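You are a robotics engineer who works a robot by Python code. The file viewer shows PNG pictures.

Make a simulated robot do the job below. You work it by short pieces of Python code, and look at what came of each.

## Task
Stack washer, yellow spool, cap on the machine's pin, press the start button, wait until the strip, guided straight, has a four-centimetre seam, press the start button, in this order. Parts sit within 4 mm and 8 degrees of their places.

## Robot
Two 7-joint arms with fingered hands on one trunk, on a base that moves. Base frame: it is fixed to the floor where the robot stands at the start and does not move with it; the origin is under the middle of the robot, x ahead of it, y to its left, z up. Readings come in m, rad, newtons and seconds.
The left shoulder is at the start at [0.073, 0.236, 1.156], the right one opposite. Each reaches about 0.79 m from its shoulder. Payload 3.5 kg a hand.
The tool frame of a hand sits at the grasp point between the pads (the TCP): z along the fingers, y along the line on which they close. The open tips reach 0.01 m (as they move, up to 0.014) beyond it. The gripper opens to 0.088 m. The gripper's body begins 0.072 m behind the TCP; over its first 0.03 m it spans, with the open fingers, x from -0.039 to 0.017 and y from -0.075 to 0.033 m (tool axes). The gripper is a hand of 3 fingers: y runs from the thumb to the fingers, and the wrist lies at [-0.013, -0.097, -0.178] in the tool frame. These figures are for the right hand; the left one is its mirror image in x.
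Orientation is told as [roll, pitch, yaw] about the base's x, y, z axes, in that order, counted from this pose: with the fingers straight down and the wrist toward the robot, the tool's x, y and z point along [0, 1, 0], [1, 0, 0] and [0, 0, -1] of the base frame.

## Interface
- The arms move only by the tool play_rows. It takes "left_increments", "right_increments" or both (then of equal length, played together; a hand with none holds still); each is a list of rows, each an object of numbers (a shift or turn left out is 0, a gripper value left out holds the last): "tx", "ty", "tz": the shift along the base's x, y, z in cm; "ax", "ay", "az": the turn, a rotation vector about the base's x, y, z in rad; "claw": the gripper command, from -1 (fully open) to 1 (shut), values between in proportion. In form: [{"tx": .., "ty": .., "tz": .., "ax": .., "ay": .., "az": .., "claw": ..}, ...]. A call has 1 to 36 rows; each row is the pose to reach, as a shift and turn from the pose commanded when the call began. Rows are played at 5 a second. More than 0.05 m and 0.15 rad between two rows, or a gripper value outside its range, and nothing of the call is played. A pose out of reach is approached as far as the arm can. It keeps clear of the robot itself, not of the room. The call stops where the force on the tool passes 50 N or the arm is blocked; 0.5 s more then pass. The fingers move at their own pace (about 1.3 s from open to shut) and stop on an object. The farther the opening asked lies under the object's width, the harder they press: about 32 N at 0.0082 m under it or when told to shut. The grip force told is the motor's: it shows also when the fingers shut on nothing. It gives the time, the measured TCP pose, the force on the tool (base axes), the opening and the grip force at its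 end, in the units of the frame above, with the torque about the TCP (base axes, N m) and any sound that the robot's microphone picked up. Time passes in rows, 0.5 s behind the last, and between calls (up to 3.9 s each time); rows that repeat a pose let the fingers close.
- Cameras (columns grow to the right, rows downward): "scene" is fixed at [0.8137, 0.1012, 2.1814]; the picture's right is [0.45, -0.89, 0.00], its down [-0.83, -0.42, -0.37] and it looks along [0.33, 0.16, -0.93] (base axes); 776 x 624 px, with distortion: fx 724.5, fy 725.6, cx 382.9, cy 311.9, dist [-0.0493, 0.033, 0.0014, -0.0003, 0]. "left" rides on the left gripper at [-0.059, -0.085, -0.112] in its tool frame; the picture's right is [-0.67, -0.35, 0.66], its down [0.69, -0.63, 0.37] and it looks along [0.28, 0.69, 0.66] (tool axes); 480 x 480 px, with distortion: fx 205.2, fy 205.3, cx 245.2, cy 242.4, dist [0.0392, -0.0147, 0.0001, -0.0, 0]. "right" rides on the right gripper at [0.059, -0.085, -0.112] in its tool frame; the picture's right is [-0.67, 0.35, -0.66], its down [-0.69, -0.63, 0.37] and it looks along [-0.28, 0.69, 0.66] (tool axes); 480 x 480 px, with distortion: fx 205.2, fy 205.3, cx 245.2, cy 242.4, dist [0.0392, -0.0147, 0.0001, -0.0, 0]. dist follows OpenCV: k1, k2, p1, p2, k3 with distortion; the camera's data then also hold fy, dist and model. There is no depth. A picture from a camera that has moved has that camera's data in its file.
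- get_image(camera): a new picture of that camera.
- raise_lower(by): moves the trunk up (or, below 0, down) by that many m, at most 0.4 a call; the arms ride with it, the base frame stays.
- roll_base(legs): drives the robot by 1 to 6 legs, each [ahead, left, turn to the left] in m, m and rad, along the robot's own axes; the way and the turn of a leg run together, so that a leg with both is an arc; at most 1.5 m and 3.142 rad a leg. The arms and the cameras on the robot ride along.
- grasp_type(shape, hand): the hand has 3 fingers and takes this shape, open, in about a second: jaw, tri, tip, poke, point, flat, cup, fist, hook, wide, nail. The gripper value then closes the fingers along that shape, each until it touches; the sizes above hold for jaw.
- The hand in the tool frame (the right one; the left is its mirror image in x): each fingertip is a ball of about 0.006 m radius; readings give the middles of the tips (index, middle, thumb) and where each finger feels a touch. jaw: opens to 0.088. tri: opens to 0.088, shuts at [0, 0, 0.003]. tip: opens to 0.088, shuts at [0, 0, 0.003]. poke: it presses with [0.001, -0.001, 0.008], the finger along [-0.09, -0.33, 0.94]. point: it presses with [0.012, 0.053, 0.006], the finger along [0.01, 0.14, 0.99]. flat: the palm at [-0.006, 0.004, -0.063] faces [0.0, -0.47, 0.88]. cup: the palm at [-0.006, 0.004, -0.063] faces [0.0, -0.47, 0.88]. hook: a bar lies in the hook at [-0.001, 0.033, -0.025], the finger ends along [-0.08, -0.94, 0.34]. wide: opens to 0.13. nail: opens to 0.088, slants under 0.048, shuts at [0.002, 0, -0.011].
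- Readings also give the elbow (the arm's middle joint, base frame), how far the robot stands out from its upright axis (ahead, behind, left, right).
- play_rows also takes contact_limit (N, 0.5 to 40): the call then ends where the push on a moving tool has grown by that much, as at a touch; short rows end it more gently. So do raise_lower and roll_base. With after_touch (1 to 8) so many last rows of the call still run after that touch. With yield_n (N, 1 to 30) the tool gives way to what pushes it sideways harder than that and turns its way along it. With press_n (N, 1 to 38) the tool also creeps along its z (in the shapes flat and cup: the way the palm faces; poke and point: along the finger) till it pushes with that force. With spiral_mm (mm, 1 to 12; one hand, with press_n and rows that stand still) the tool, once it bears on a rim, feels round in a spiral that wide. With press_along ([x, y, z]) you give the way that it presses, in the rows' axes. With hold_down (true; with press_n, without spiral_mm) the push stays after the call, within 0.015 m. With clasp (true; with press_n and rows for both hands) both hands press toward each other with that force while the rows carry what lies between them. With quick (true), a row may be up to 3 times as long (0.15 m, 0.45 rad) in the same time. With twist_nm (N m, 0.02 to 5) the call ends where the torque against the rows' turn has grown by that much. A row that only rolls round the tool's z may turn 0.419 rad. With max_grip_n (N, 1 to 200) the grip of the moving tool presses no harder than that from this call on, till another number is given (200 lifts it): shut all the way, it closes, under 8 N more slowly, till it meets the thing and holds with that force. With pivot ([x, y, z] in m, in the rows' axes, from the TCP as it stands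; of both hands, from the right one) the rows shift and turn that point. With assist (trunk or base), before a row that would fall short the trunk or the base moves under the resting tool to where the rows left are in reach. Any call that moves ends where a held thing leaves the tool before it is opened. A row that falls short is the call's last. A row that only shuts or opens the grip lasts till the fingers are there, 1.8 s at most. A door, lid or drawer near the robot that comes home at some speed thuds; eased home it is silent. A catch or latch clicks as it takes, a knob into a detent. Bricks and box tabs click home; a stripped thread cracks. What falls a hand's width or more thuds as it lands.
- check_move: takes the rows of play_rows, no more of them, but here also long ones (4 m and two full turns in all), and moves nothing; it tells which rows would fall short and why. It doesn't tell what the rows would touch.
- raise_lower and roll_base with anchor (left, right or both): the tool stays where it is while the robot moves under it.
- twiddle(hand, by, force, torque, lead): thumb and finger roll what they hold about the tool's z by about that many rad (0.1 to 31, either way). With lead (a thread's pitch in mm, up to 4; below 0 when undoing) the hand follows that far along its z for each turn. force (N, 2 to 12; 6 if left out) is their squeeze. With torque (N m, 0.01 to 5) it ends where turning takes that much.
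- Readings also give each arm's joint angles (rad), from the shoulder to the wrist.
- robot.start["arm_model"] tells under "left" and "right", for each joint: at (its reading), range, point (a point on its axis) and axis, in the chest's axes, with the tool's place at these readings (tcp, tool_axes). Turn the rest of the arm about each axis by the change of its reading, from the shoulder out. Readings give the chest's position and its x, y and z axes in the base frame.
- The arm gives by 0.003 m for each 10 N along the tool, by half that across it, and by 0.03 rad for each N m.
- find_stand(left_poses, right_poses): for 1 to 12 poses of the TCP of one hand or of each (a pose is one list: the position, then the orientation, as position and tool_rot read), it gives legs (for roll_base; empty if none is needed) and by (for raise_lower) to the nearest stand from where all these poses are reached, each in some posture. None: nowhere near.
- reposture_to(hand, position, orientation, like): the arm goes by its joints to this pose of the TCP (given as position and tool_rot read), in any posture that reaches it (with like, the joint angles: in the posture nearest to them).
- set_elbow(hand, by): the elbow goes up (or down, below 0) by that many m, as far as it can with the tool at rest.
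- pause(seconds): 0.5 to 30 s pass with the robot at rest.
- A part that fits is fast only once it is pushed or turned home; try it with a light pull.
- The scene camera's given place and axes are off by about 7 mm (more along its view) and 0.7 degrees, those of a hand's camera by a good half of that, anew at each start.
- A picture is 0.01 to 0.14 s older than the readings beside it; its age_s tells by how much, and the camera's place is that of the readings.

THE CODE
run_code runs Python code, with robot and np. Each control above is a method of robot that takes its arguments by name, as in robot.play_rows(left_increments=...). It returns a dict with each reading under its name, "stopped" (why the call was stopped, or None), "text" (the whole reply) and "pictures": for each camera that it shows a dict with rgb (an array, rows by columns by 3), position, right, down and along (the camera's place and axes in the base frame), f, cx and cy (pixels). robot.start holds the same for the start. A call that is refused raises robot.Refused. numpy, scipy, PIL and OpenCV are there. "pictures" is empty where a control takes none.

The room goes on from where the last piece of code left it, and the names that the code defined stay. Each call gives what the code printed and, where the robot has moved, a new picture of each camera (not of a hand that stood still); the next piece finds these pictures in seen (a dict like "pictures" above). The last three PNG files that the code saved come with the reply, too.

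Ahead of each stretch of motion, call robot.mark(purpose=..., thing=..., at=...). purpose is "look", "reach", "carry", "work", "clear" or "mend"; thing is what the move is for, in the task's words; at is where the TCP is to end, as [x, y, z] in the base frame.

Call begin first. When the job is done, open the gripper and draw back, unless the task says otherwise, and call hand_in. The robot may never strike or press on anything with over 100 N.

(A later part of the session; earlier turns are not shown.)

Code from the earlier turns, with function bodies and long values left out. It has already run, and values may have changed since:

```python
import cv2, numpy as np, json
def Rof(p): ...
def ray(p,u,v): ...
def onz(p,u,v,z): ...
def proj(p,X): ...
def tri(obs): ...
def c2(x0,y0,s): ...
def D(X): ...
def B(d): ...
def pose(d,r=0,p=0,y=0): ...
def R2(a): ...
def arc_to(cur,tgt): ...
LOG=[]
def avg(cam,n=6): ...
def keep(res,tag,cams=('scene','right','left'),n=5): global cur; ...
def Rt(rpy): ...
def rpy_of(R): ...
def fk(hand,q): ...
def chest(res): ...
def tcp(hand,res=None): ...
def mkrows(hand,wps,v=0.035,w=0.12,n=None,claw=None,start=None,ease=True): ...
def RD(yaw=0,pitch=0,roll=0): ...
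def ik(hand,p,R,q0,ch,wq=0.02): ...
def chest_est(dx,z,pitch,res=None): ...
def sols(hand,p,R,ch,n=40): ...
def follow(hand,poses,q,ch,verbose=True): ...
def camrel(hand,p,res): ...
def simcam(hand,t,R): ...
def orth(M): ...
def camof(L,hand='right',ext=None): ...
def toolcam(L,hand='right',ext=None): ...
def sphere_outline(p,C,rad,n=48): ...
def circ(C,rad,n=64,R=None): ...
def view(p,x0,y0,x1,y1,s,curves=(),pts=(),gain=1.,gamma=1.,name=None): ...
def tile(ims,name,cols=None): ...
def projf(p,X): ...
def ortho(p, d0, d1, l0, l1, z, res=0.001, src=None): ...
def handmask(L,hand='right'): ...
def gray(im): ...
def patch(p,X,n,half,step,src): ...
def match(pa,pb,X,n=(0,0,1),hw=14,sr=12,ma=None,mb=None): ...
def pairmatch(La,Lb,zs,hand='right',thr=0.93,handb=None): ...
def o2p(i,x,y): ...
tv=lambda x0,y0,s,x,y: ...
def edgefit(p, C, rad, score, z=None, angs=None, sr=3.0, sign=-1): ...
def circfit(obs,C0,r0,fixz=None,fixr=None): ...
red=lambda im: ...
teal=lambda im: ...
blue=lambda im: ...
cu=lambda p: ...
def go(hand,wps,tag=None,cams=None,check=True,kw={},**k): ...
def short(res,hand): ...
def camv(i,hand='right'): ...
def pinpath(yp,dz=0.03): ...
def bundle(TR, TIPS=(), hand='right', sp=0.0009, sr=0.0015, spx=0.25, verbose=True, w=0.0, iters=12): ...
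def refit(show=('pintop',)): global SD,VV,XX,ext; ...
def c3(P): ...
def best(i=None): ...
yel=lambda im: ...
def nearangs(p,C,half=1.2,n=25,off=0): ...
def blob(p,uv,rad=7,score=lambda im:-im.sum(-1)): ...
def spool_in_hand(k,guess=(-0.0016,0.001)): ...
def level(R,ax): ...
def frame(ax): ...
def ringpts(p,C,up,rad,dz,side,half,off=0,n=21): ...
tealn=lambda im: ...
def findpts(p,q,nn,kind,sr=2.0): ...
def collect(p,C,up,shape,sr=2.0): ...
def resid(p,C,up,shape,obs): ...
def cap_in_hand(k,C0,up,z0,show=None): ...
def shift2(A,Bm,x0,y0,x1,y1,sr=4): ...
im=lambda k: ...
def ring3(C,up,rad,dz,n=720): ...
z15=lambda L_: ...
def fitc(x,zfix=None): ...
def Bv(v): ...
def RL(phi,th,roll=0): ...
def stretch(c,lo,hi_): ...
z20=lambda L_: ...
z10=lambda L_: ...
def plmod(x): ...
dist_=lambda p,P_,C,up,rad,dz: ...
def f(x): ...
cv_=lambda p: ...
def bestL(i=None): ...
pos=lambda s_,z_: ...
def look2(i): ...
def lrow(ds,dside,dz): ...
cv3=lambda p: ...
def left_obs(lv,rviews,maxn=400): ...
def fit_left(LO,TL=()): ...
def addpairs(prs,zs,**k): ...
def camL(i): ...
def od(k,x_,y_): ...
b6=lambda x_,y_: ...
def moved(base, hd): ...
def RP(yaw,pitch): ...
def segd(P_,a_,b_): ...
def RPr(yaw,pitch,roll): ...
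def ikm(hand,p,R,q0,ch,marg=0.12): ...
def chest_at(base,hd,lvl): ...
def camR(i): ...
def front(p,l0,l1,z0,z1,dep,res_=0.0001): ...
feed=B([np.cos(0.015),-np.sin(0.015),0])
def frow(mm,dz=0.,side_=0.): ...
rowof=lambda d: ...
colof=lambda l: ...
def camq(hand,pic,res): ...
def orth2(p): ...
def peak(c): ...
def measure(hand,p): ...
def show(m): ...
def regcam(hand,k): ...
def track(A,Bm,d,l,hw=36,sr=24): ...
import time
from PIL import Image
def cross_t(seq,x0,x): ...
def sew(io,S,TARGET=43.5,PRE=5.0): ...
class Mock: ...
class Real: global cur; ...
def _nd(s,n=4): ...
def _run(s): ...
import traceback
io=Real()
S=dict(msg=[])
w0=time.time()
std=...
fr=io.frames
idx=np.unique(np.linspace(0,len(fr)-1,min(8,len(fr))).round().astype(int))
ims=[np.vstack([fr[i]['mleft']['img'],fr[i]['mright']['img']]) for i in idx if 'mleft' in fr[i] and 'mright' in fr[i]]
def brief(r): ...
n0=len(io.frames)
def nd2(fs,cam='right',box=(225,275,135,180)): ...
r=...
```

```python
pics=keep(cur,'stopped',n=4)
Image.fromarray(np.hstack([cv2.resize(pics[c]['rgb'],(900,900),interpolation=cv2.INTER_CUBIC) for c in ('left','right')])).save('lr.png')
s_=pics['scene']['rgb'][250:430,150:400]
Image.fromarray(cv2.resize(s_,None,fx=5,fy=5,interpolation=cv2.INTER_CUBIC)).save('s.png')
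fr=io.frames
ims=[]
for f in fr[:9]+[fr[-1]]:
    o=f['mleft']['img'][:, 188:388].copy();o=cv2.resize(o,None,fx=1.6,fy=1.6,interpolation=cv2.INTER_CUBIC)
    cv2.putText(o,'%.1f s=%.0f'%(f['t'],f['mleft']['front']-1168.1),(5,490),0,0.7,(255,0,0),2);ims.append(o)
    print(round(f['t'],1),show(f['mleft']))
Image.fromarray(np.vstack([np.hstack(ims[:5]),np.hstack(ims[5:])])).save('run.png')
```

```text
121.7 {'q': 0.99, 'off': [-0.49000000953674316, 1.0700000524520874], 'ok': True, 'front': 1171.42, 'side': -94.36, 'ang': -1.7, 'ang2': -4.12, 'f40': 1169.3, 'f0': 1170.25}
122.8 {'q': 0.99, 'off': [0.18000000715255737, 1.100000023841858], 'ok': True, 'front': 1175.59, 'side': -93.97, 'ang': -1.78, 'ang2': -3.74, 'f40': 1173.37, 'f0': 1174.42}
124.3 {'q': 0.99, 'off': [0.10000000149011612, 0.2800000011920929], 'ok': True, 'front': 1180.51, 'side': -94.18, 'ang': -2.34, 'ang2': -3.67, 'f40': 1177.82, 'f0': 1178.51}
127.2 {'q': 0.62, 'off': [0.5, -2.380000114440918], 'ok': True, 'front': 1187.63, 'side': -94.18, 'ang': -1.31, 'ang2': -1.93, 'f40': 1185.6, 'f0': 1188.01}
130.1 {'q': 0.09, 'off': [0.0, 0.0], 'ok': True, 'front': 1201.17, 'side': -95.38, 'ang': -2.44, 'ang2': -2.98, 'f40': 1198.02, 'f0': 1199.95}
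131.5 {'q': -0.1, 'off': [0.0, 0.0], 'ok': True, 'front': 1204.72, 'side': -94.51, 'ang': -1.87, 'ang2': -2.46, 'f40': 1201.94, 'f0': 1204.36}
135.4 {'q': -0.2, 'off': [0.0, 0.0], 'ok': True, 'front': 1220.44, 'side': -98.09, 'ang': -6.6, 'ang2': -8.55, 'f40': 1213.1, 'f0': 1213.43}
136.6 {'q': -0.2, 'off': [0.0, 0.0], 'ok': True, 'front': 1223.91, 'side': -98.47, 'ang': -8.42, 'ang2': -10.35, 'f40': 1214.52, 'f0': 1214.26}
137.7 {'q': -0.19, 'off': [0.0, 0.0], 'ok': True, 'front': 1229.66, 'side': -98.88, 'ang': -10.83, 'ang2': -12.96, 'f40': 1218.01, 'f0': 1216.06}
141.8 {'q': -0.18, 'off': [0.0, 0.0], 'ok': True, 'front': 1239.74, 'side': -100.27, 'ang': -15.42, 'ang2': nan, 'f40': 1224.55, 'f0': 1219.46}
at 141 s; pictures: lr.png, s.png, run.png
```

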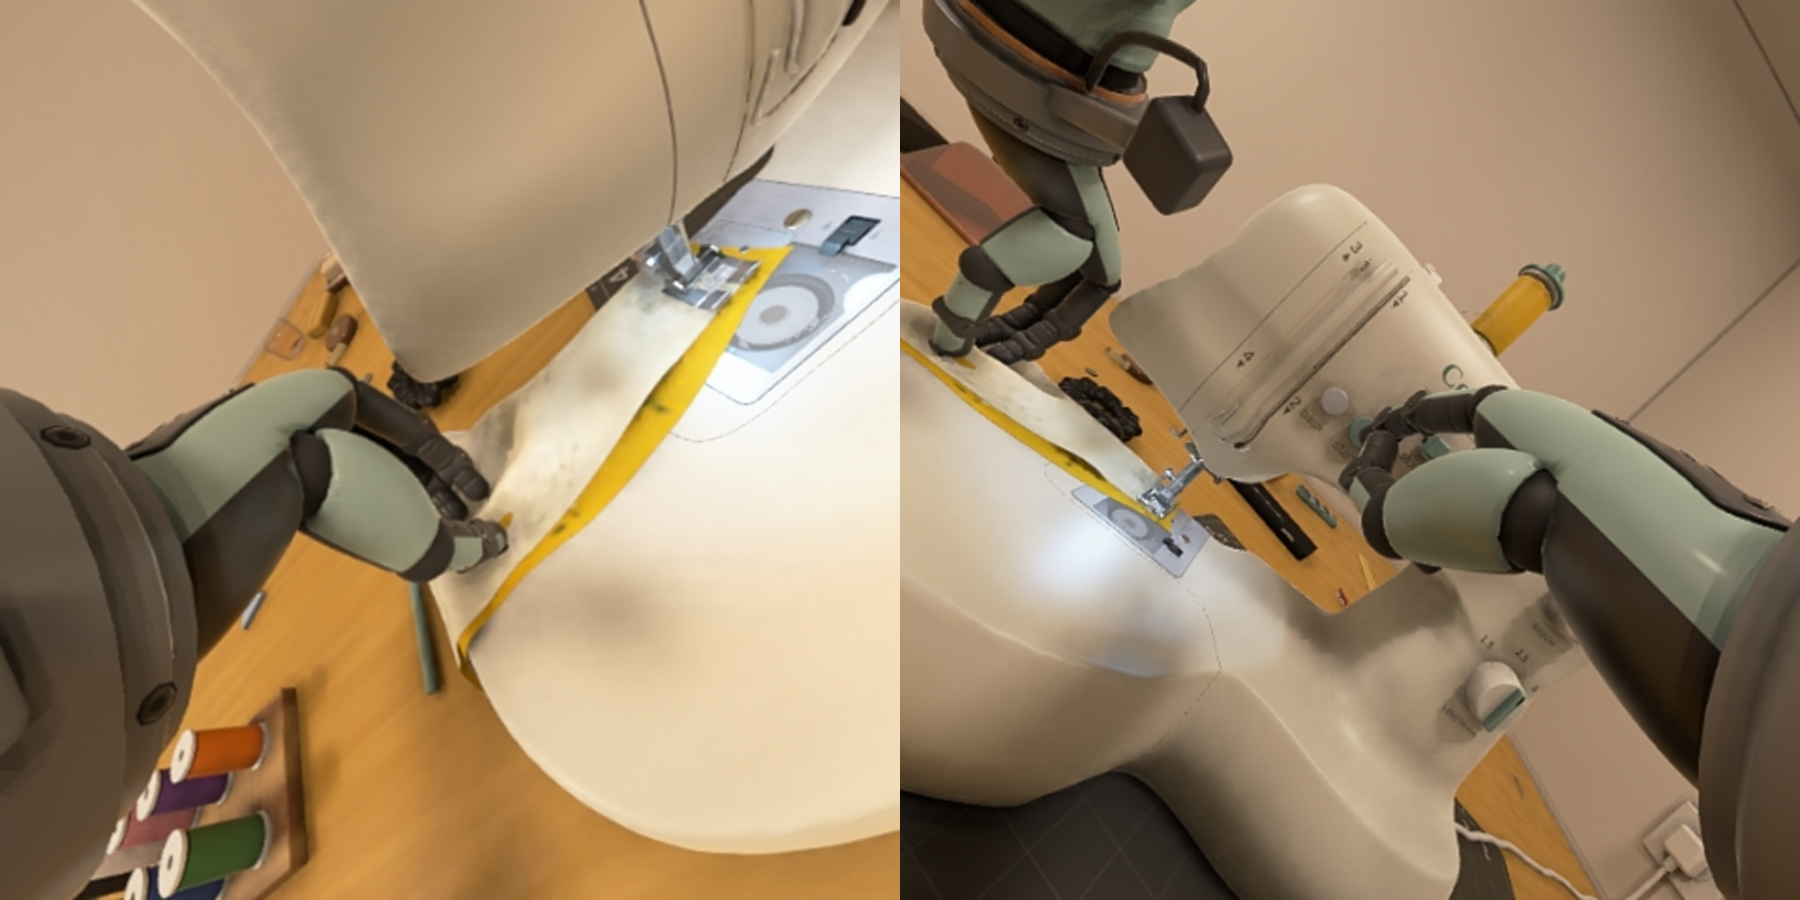

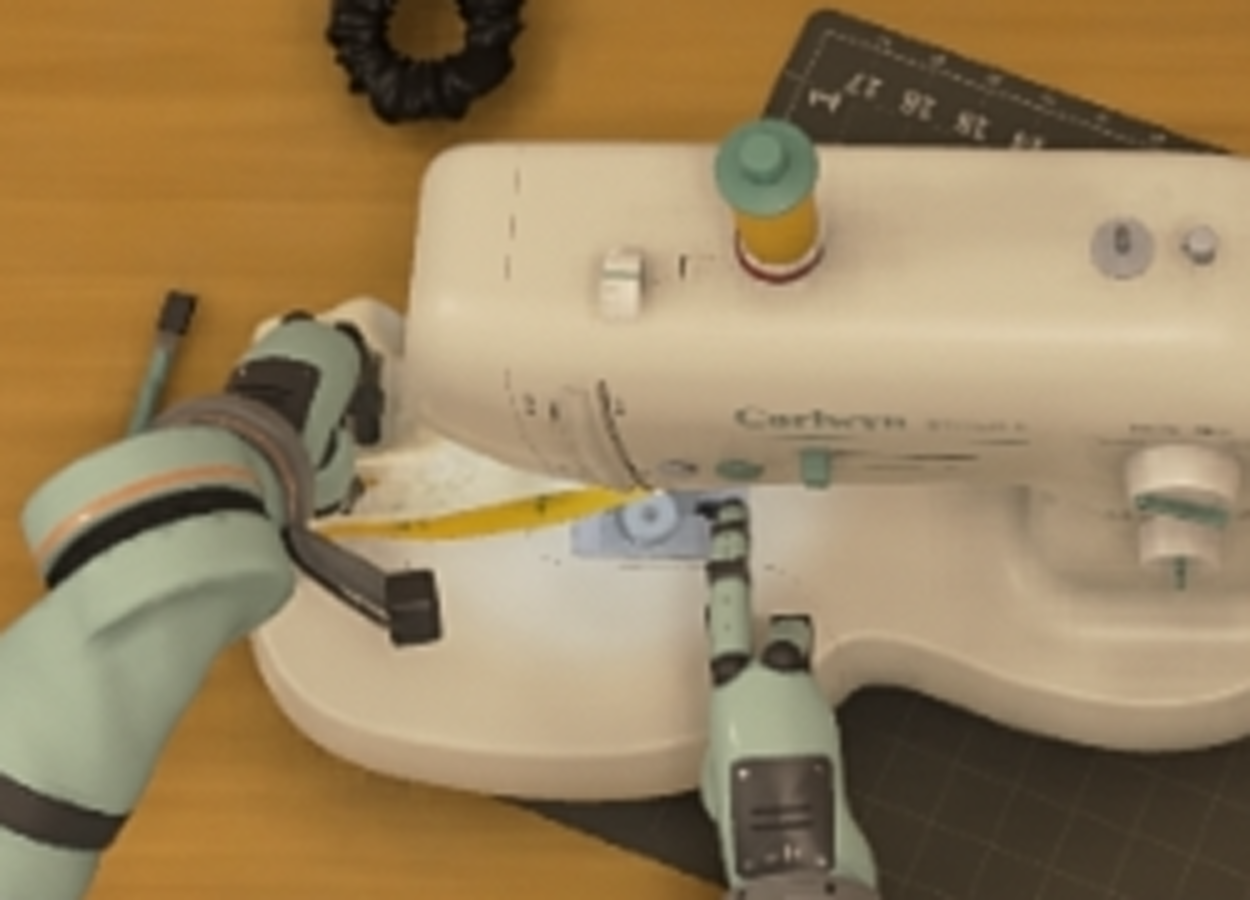

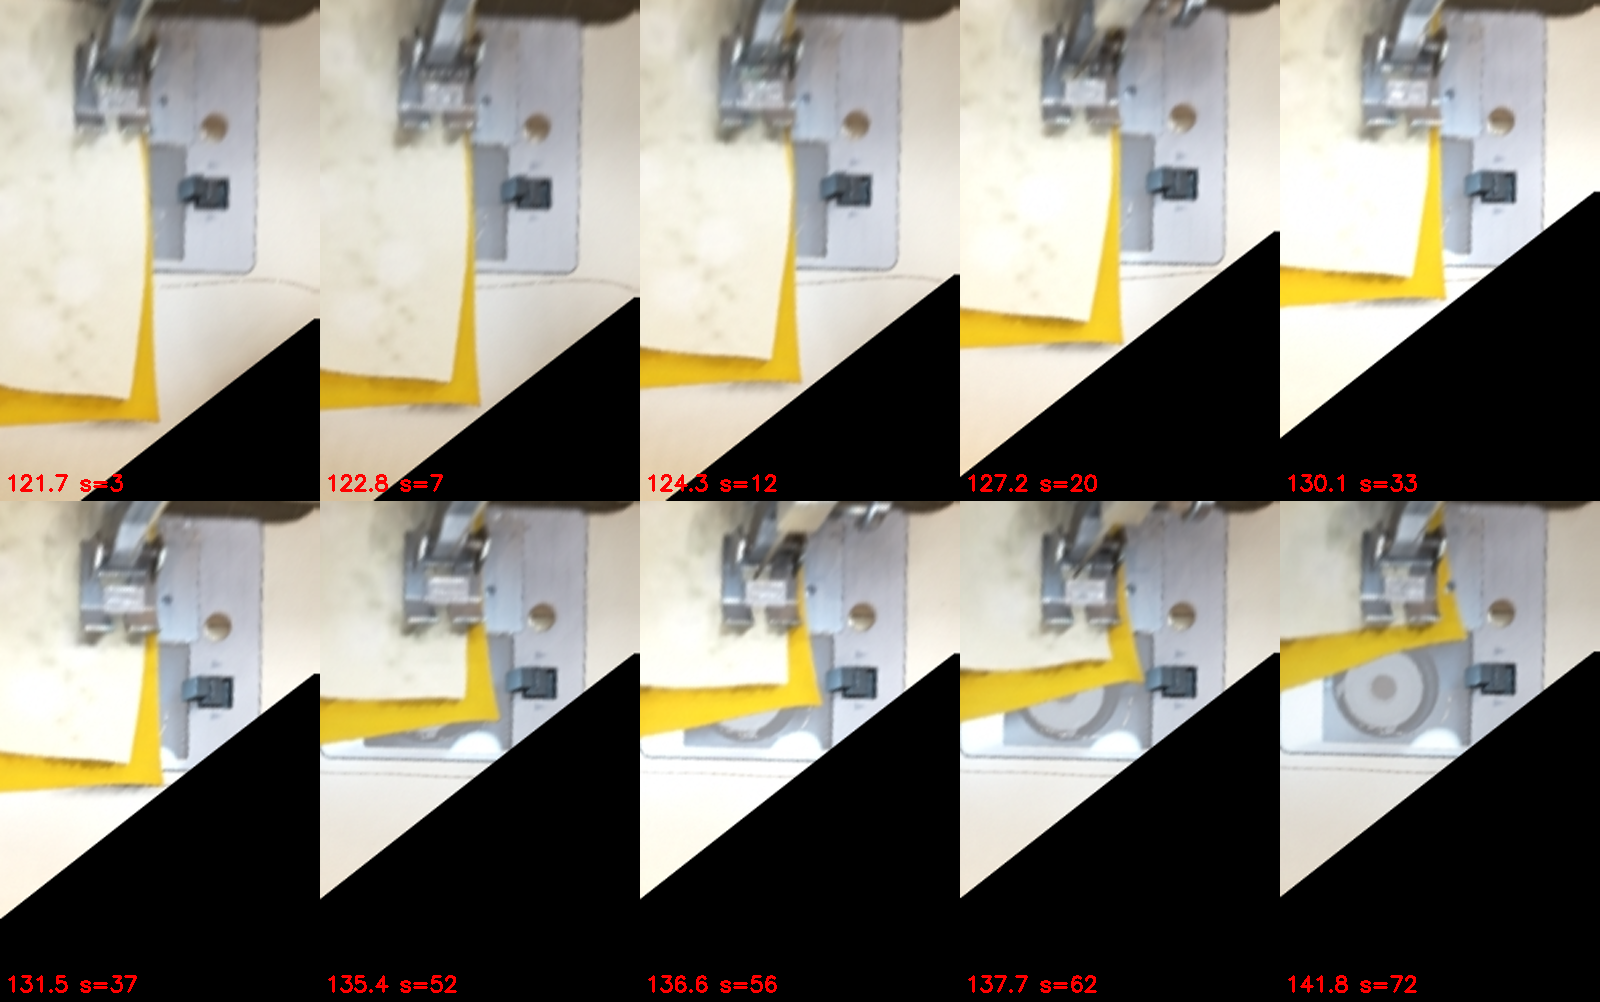

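```python
def drow(d,l,z,**kw):
    v=B([d,l,z]);return dict(tx=float(v[0]/10),ty=float(v[1]/10),tz=float(v[2]/10),**kw)
Lrows=[drow(-3,0,8),drow(-14,2,22),drow(-35,6,40,claw=-0.2),drow(-62,12,58,claw=-0.6),drow(-90,18,72,claw=-1),drow(-112,23,82),drow(-126,27,88),drow(-130,28,90)]
Rrows=[drow(-4,0,0),drow(-14,-1,1),drow(-28,-4,4,claw=-1),drow(-44,-9,9),drow(-60,-15,14),drow(-72,-20,18),drow(-78,-24,20),drow(-80,-25,20)]
c=robot.check_move(left_increments=Lrows,right_increments=Rrows);print(c['text'])
print(cur['text'])
for i,l in enumerate(LOG[-12:]): print(l['tag'],np.round(D(l['res']['left_position']),3),np.round(D(l['res']['left_elbow']),3),np.round(D(l['res']['right_position']),3),l['res']['right_shape'],l['res']['right_grip_width'])
```

```text
every row is in reach
left fingertips at the last pose, as now bent (base frame): [[0.985, 0.554, 0.921], [0.978, 0.567, 0.921], [0.962, 0.55, 0.923]]
right fingertips at the last pose, as now bent (base frame): [[1.062, 0.355, 0.967], [1.005, 0.301, 0.963], [1.029, 0.341, 0.966]]
time: 141.2
left_position: [1.1025, 0.5874, 0.8348]
left_tool_rot: [-0.002, 0.005, 0.409]
left_ft_force: [-0.2, 0.1, 2.7]
left_moment: [-0.01, 0.02, 0.02]
left_grip_width: 0.0137
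left_grasp_force: 1.0
left_shape: jaw
left_fingertips: [[-0.006, 0.0124, 0.0033], [0.0086, 0.0113, 0.0034], [-0.0007, -0.0106, 0.0019]]
left_joint angles: [1.724, 1.175, -0.747, 1.367, 1.662, -1.648, 0.988]
left_elbow: [0.7356, 0.5589, 0.9145]
right_position: [1.0914, 0.3837, 0.9119]
right_tool_rot: [0.004, -0.725, 0.509]
right_ft_force: [0.0, 0.2, 0.7]
right_moment: [-0.03, 0.01, 0.02]
right_grip_width: 0.0808
right_grasp_force: 0.0
right_shape: point
right_fingertips: [[0.0113, 0.053, -0.0005], [-0.0076, -0.0065, -0.0481], [0.0146, 0.0257, -0.0229]]
right_joint angles: [2.7, 0.475, -1.854, 1.703, -2.855, 1.635, -1.618]
right_elbow: [1.0056, 0.0243, 1.0929]
right joints allow a turn about the tool's z of: [1.047, -1.222]
trunk travel left (down, up): [-0.024, 0.431]
robot x, y, heading: [0.5569, -0.0017, 0.449]
stands out: [0.793, 0.256, 0.501, 0.292]
chest position: [0.6595, 0.0506, 0.9144]
chest axes: [[0.7942, 0.3852, -0.47], [-0.4371, 0.8994, -0.0013], [0.4222, 0.2065, 0.8827]]
heard: click
leftback [ 1.216 -0.09   1.108] [0.892 0.069 0.895] [ 1.254 -0.15   1.092] jaw 0.0358
rightup [ 1.217 -0.09   1.108] [0.892 0.069 0.895] [ 1.255 -0.149  1.131] jaw 0.0799
leftfront [1.031 0.042 1.01 ] [0.722 0.092 1.03 ] [ 1.255 -0.151  1.131] jaw 0.0826
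sewstand [ 1.047 -0.052  1.011] [0.854 0.192 1.029] [ 1.085 -0.343  1.131] jaw 0.0826
shapes [ 1.048 -0.053  1.01 ] [0.854 0.192 1.029] [ 1.085 -0.346  1.13 ] point 0.0
pre [1.18  0.04  0.874] [0.864 0.213 0.938] [ 1.12  -0.145  0.908] point 0.0
hover [1.2   0.034 0.838] [0.876 0.206 0.923] [ 1.15  -0.146  0.911] point 0.0
oncloth [1.199 0.036 0.836] [0.876 0.203 0.923] [ 1.15  -0.146  0.911] point 0.0
pressed [1.2   0.036 0.836] [0.876 0.203 0.923] [ 1.15  -0.146  0.911] point 0.0
lead [1.202 0.034 0.836] [0.877 0.203 0.918] [ 1.15  -0.146  0.911] point 0.0
lead2 [1.205 0.035 0.835] [0.879 0.201 0.919] [ 1.15  -0.146  0.911] point 0.0
stopped [1.249 0.033 0.835] [0.908 0.171 0.914] [ 1.148 -0.145  0.912] point 0.0808
at 141 s; pictures: scene
```

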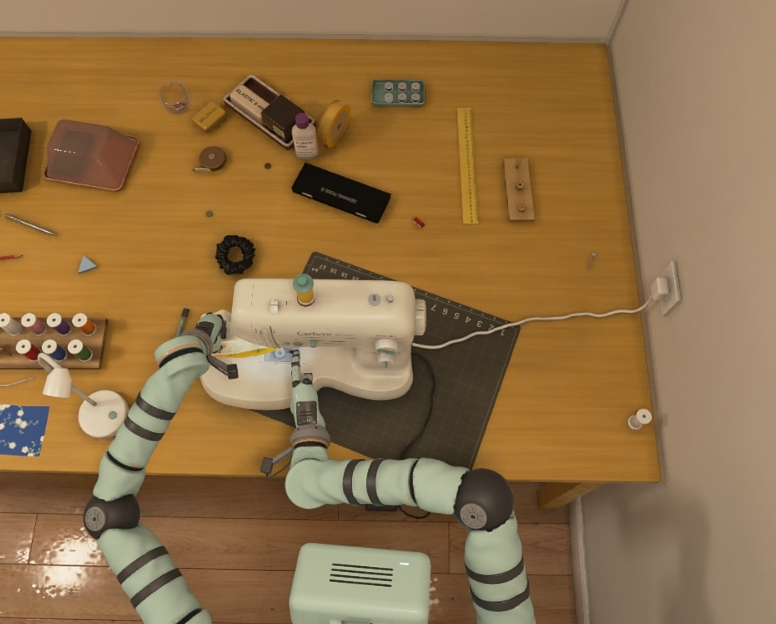

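```python
Lend=np.array(cur['left_position'])+B([-0.130,0.028,0.096])
robot.mark(purpose='clear',thing='strip',at=[float(round(x,4)) for x in Lend])
def edge():
    p=robot.get_image(camera='right')['pictures']['right'];m=measure('right',camq('right',p,cur));return m
m0=edge()
r=robot.play_rows(left_increments=[drow(0,0,2),drow(0,0,6)]);cur=r
m1=edge();time.sleep(0.2);m2=edge()
for m in (m0,m1,m2): print(show(m))
short(r,'left')
if m2['ok'] and abs(m2['f40']-m0['f40'])<4 and abs(m2['f40']-m1['f40'])<0.7:
    r=robot.play_rows(left_increments=Lrows,right_increments=Rrows);cur=r
    short(r,'left');short(r,'right')
pics=keep(r,'back',n=3)
Image.fromarray(np.hstack([cv2.resize(pics[c]['rgb'],(900,900),interpolation=cv2.INTER_CUBIC) for c in ('left','right')])).save('lr.png')
Image.fromarray(cv2.resize(pics['scene']['rgb'][250:430,150:400],None,fx=5,fy=5,interpolation=cv2.INTER_CUBIC)).save('s.png')
```

```text
{'q': 0.99, 'off': [-0.9800000190734863, -2.059999942779541], 'ok': True, 'front': 1235.23, 'side': -78.43, 'ang': -12.54, 'ang2': 92.63, 'f40': 1225.73, 'f0': 1219.56}
{'q': 0.99, 'off': [-0.9300000071525574, -2.069999933242798], 'ok': True, 'front': 1235.35, 'side': -78.37, 'ang': -12.33, 'ang2': nan, 'f40': 1225.48, 'f0': 1219.54}
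{'q': 0.99, 'off': [-0.8999999761581421, -2.319999933242798], 'ok': True, 'front': 1235.05, 'side': -77.68, 'ang': -12.14, 'ang2': 82.5, 'f40': 1225.67, 'f0': 1219.72}
t 142.3 stopped None D [1.2471 0.0341 0.8391] rot [-0.002, 0.005, 0.409] F [-0.4, -0.7, -0.1] M [-0.01, 0.01, 0.01] w 0.0196 gf 0.0
    left_fingertips: [[-0.0062, 0.014, 0.0028], [0.0092, 0.0155, 0.0032], [-0.0005, -0.0155, 0.0021]]
    left_joint angles: [1.735, 1.178, -0.747, 1.367, 1.672, -1.658, 0.99]
    left_elbow: [0.7333, 0.5596, 0.9185]
    left joints allow a turn about the tool's z of: [1.222, -1.745]
t 145.1 stopped None D [1.1175 0.0619 0.9306] rot [-0.002, 0.005, 0.409] F [-0.6, 0.0, 0.2] M [-0.02, -0.04, 0.0] w 0.0879 gf 0.1
    left_fingertips: [[-0.0047, 0.0493, 0.002], [0.009, 0.0494, 0.0037], [-0.0003, -0.0505, 0.001]]
    left_joint angles: [1.784, 1.576, -0.674, 1.798, 2.066, -1.866, 1.237]
    left_elbow: [0.6267, 0.5795, 0.9735]
    left joints allow a turn about the tool's z of: [1.396, -1.745]
t 145.1 stopped None D [ 1.0692 -0.1686  0.931 ] rot [0.004, -0.726, 0.509] F [-0.2, -0.1, -0.1] M [-0.02, 0.02, 0.02] w 0.0808 gf 0.0
    right_fingertips: [[0.0113, 0.053, -0.0005], [-0.0076, -0.0065, -0.0481], [0.0146, 0.0257, -0.0229]]
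    right_joint angles: [2.866, 0.553, -1.834, 2.0, -2.8, 1.806, -1.571]
    right_elbow: [0.9792, -0.0075, 1.1407]
    right joints allow a turn about the tool's z of: [0.698, -1.396]
at 145 s; pictures: scene, right, left, lr.png, s.png
```

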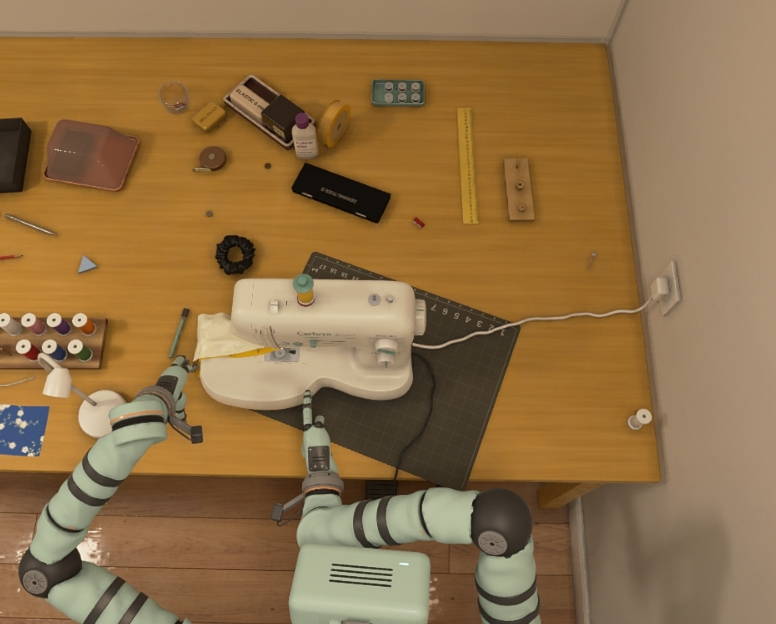

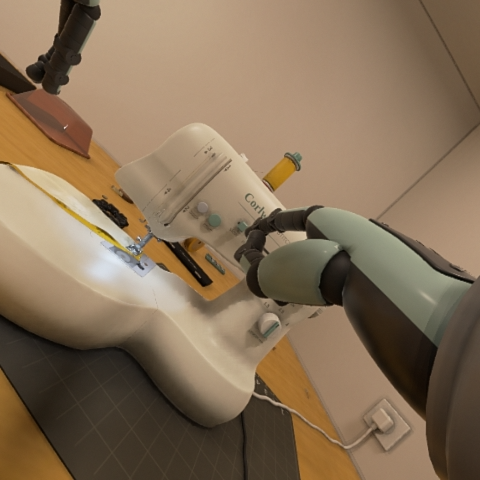

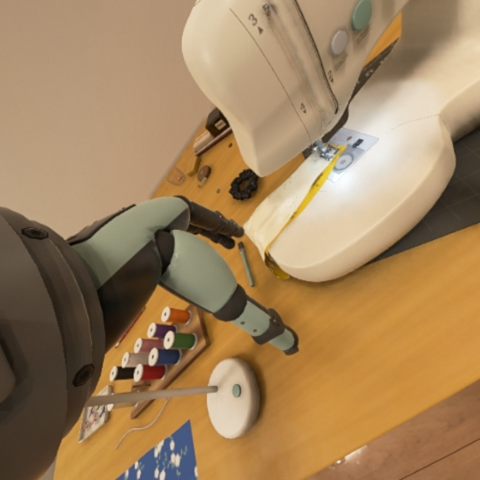

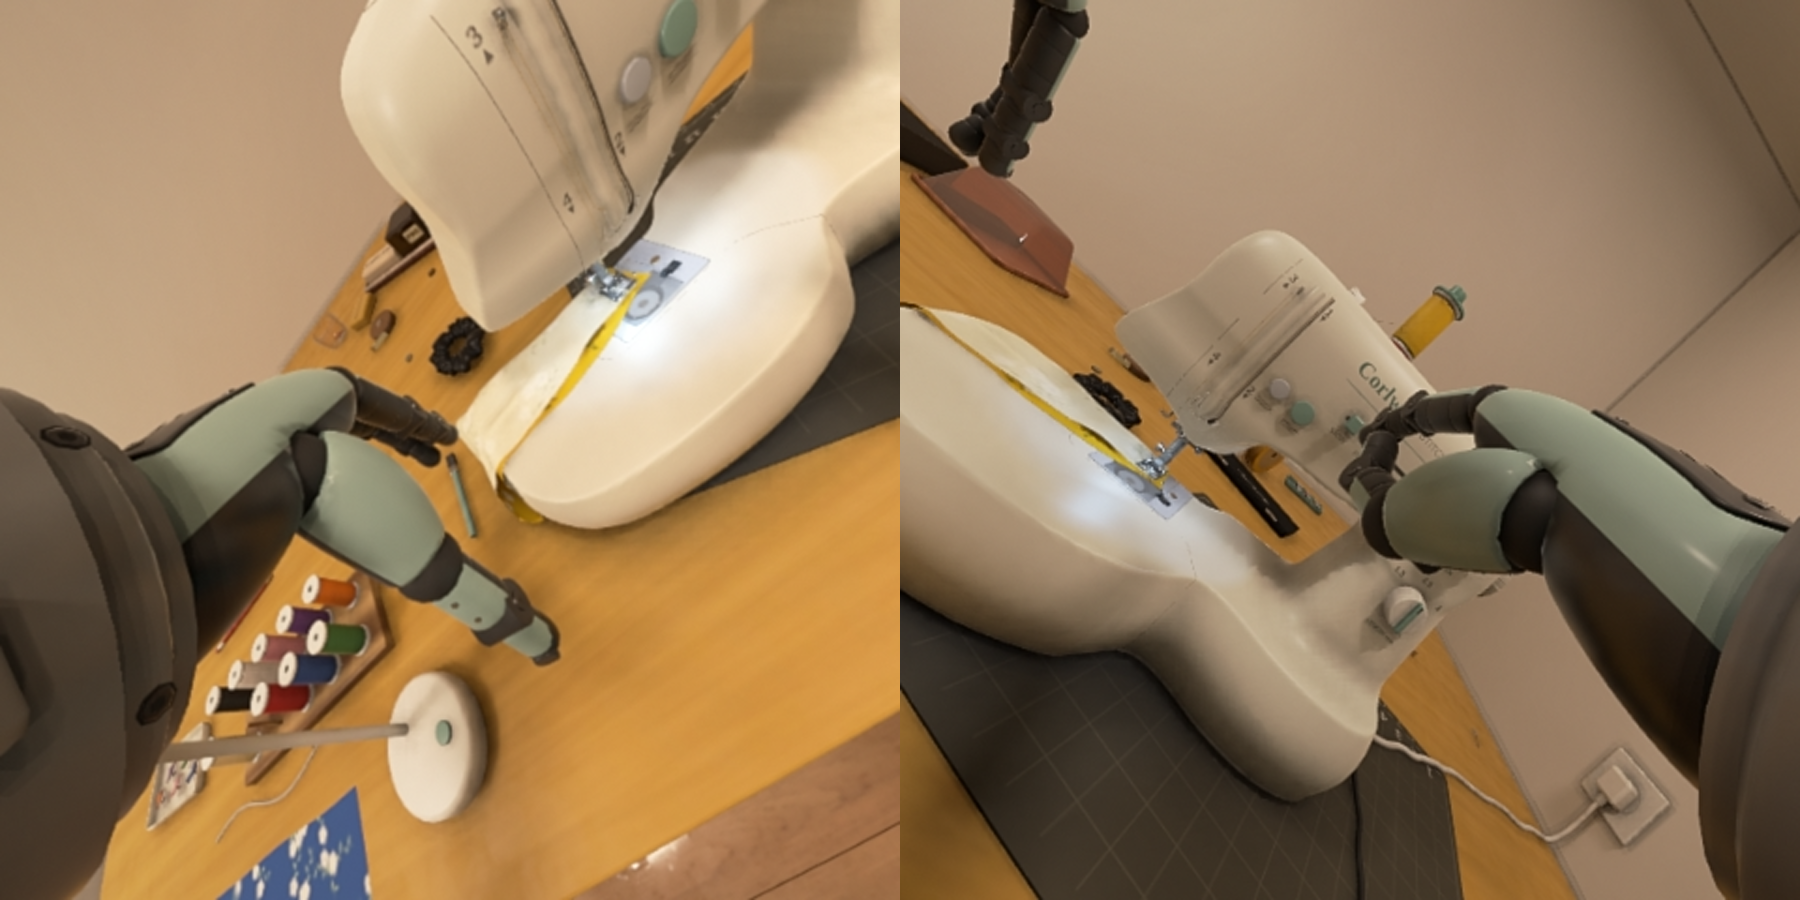

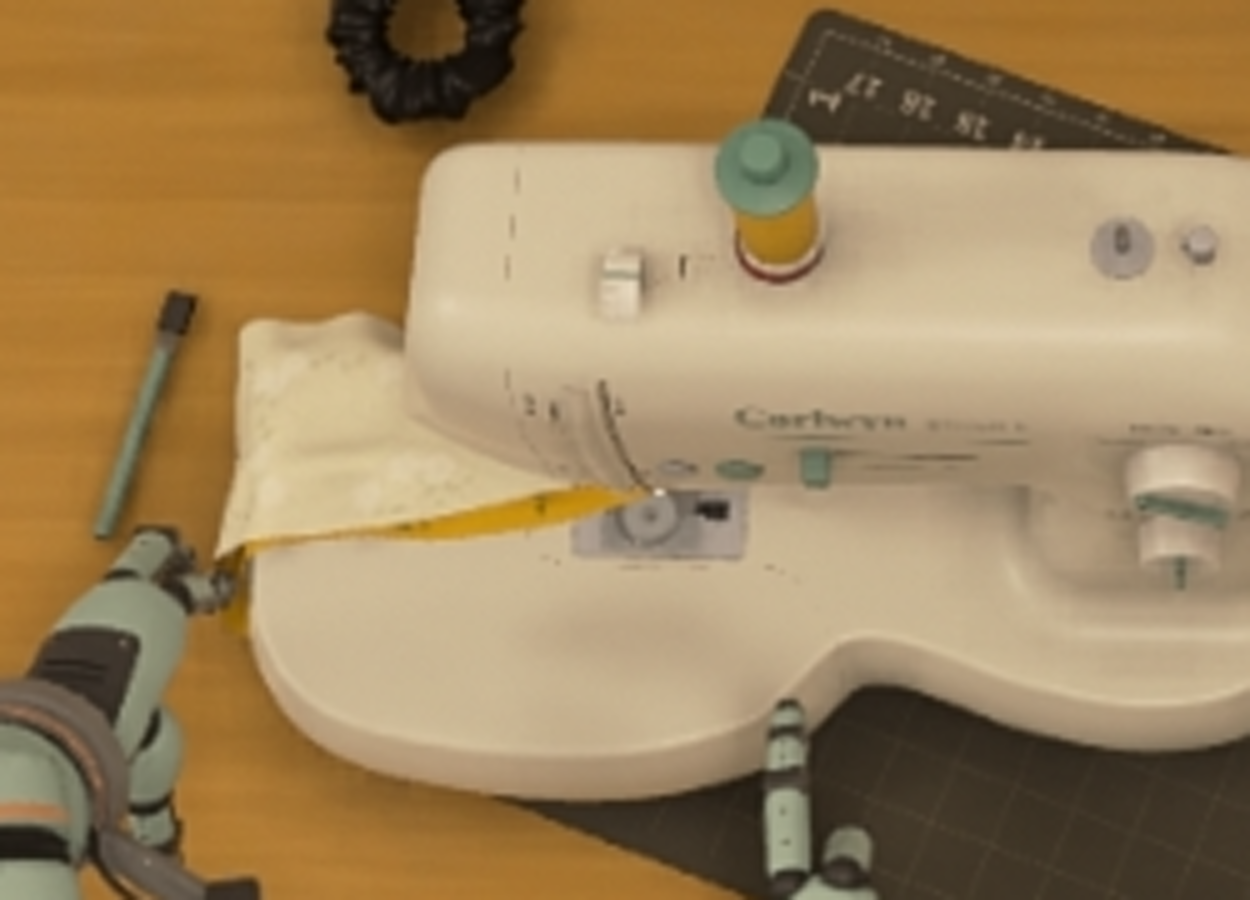

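```python
a=robot.start['pictures']['scene']['rgb'];b=pics['scene']['rgb']
fa,fb=[cv2.GaussianBlur(x.astype(np.float32),(0,0),1.0) for x in (a,b)]
k=np.median((fa[40:200,:600]/fb[40:200,:600]).reshape(-1,3),0);d=np.abs(fa-fb*k).max(2)
Image.fromarray(np.vstack([np.hstack([a,b]),np.hstack([np.repeat(np.clip(d*4,0,255).astype(np.uint8)[...,None],3,2),cv2.resize(a[250:430,170:394],(776,624),interpolation=cv2.INTER_CUBIC)])])).save('cmp.png')
fs=[]
for i in range(3):
    fs.append({c:robot.get_image(camera=c)['pictures'][c] for c in ('left','right')});time.sleep(0.25)
print(nd2(fs,'right',(215,270,110,170)),nd2(fs,'left',(125,175,300,360)))
```

```text
[0.7, 0.8] [0.6, 0.7]
at 145 s; pictures: cmp.png
```

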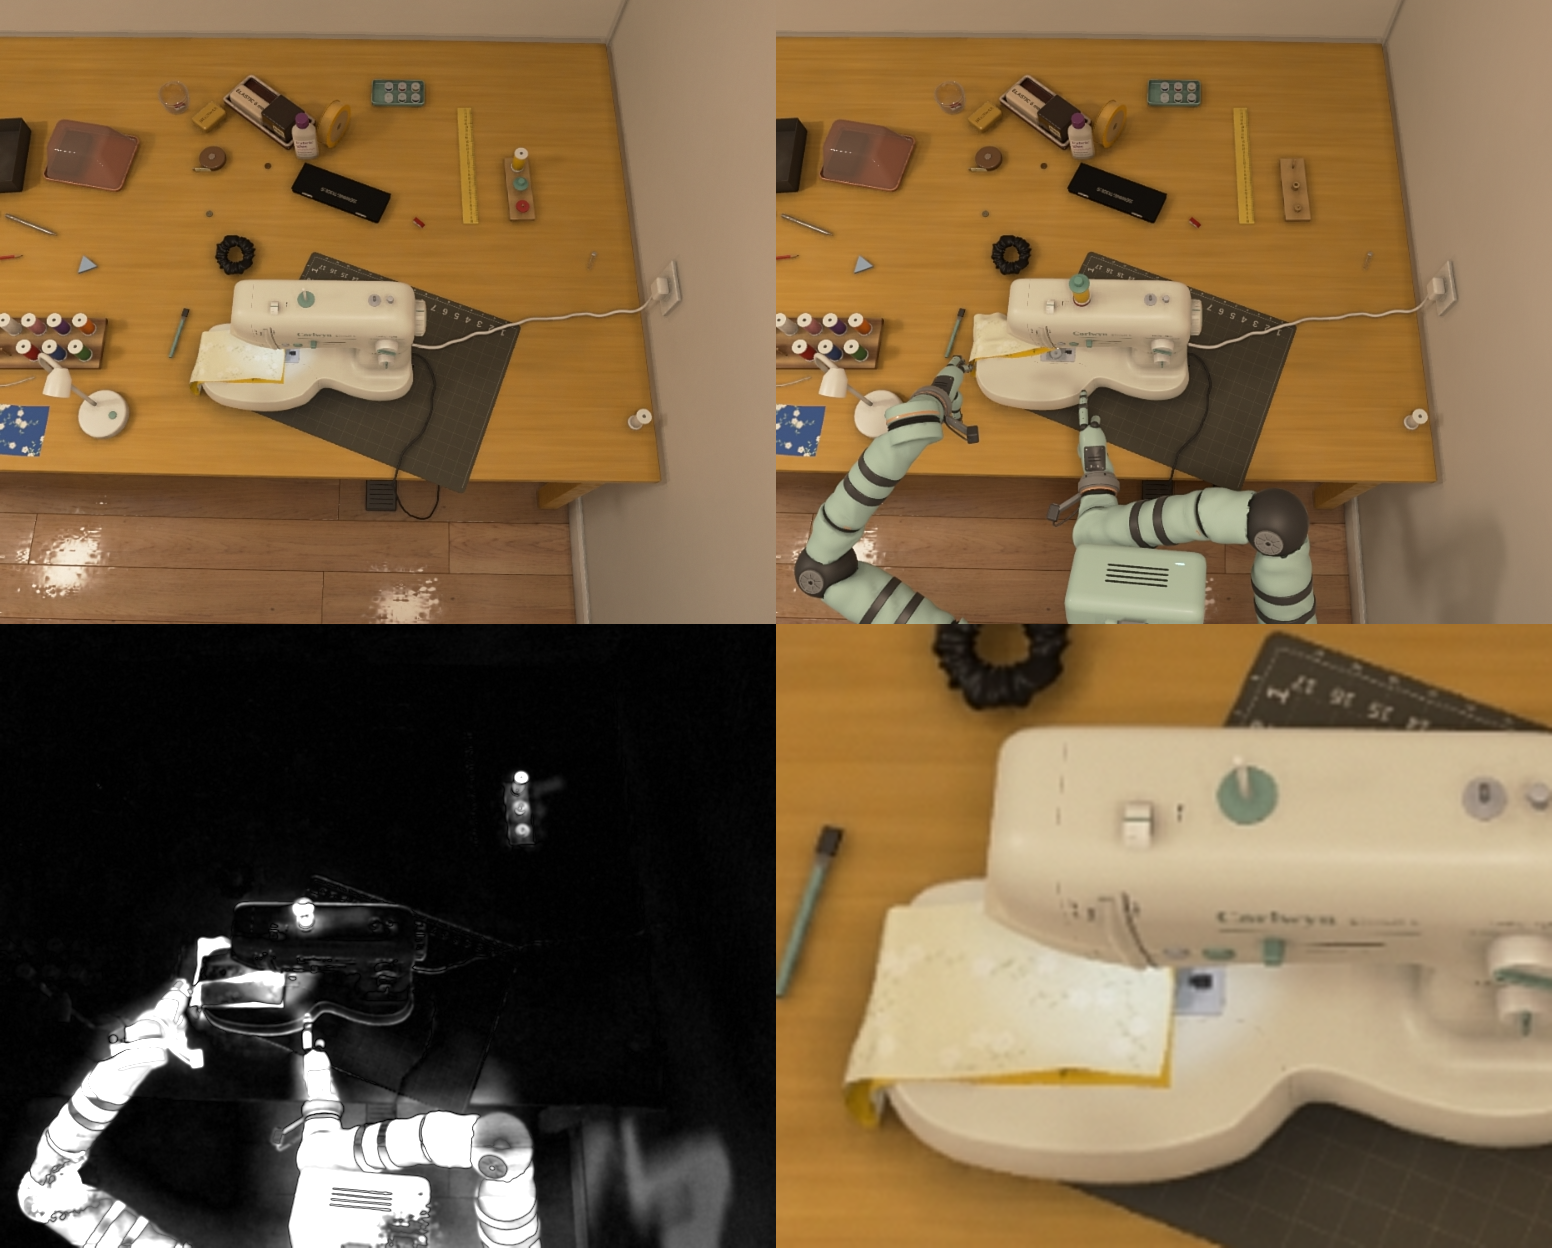

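```python
def sh(a,b,box):
    A,B_=[cv2.GaussianBlur(x.astype(np.float32).mean(2),(0,0),0.8) for x in (a,b)]
    y0,y1,x0,x1=box;i,j,q=peak(cv2.matchTemplate(B_[y0-4:y1+4,x0-4:x1+4],A[y0:y1,x0:x1],cv2.TM_CCOEFF_NORMED));return round(float(i-4),2),round(float(j-4),2),round(float(q),2)
for l in LOG[::6]+LOG[-4:]:
    if 'scene' in l['pics']: print(l['tag'],l['res']['time'],sh(a,l['pics']['scene']['rgb'],(270,320,225,285)),sh(a,l['pics']['scene']['rgb'],(270,320,350,430)))
ps={c:robot.get_image(camera=c)['pictures'][c] for c in ('scene','left','right')}
Image.fromarray(np.hstack([cv2.resize(ps['scene']['rgb'][260:420,200:360],(480,480),interpolation=cv2.INTER_CUBIC),ps['left']['rgb'],ps['right']['rgb']])).save('n.png')
```

```text
start 0.0 (-0.0, -0.01, 1.0) (0.0, 0.0, 1.0)
atwasher 18.2 (-0.01, -0.02, 1.0) (-0.03, -0.01, 1.0)
washerfree 32.6 (-0.2, -0.06, 0.99) (-4.0, -4.0, 0.38)
spoolon 52.9 (-0.99, -2.18, 0.85) (-0.59, 4.0, 0.3)
capup 68.2 (-0.05, -0.01, 1.0) (-0.08, 0.01, 1.0)
back 145.1 (0.02, -1.06, 1.0) (-0.23, -0.65, 0.99)
lead 118.5 (-0.06, -0.03, 1.0) (-0.04, 0.01, 1.0)
lead2 119.4 (-0.04, -0.03, 1.0) (-0.03, 0.01, 1.0)
stopped 141.2 (0.06, -1.02, 0.99) (-0.23, -0.65, 0.99)
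back 145.1 (0.02, -1.06, 1.0) (-0.23, -0.65, 0.99)
at 145 s; pictures: n.png
```

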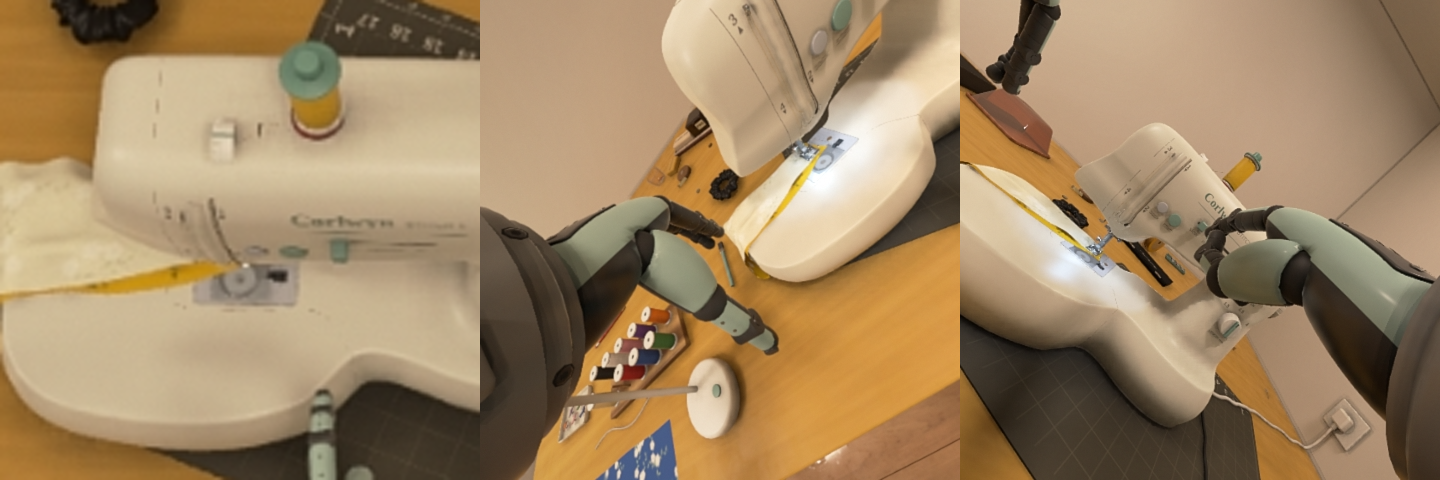

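Request:
hand_in()

```text
Handed in.
```

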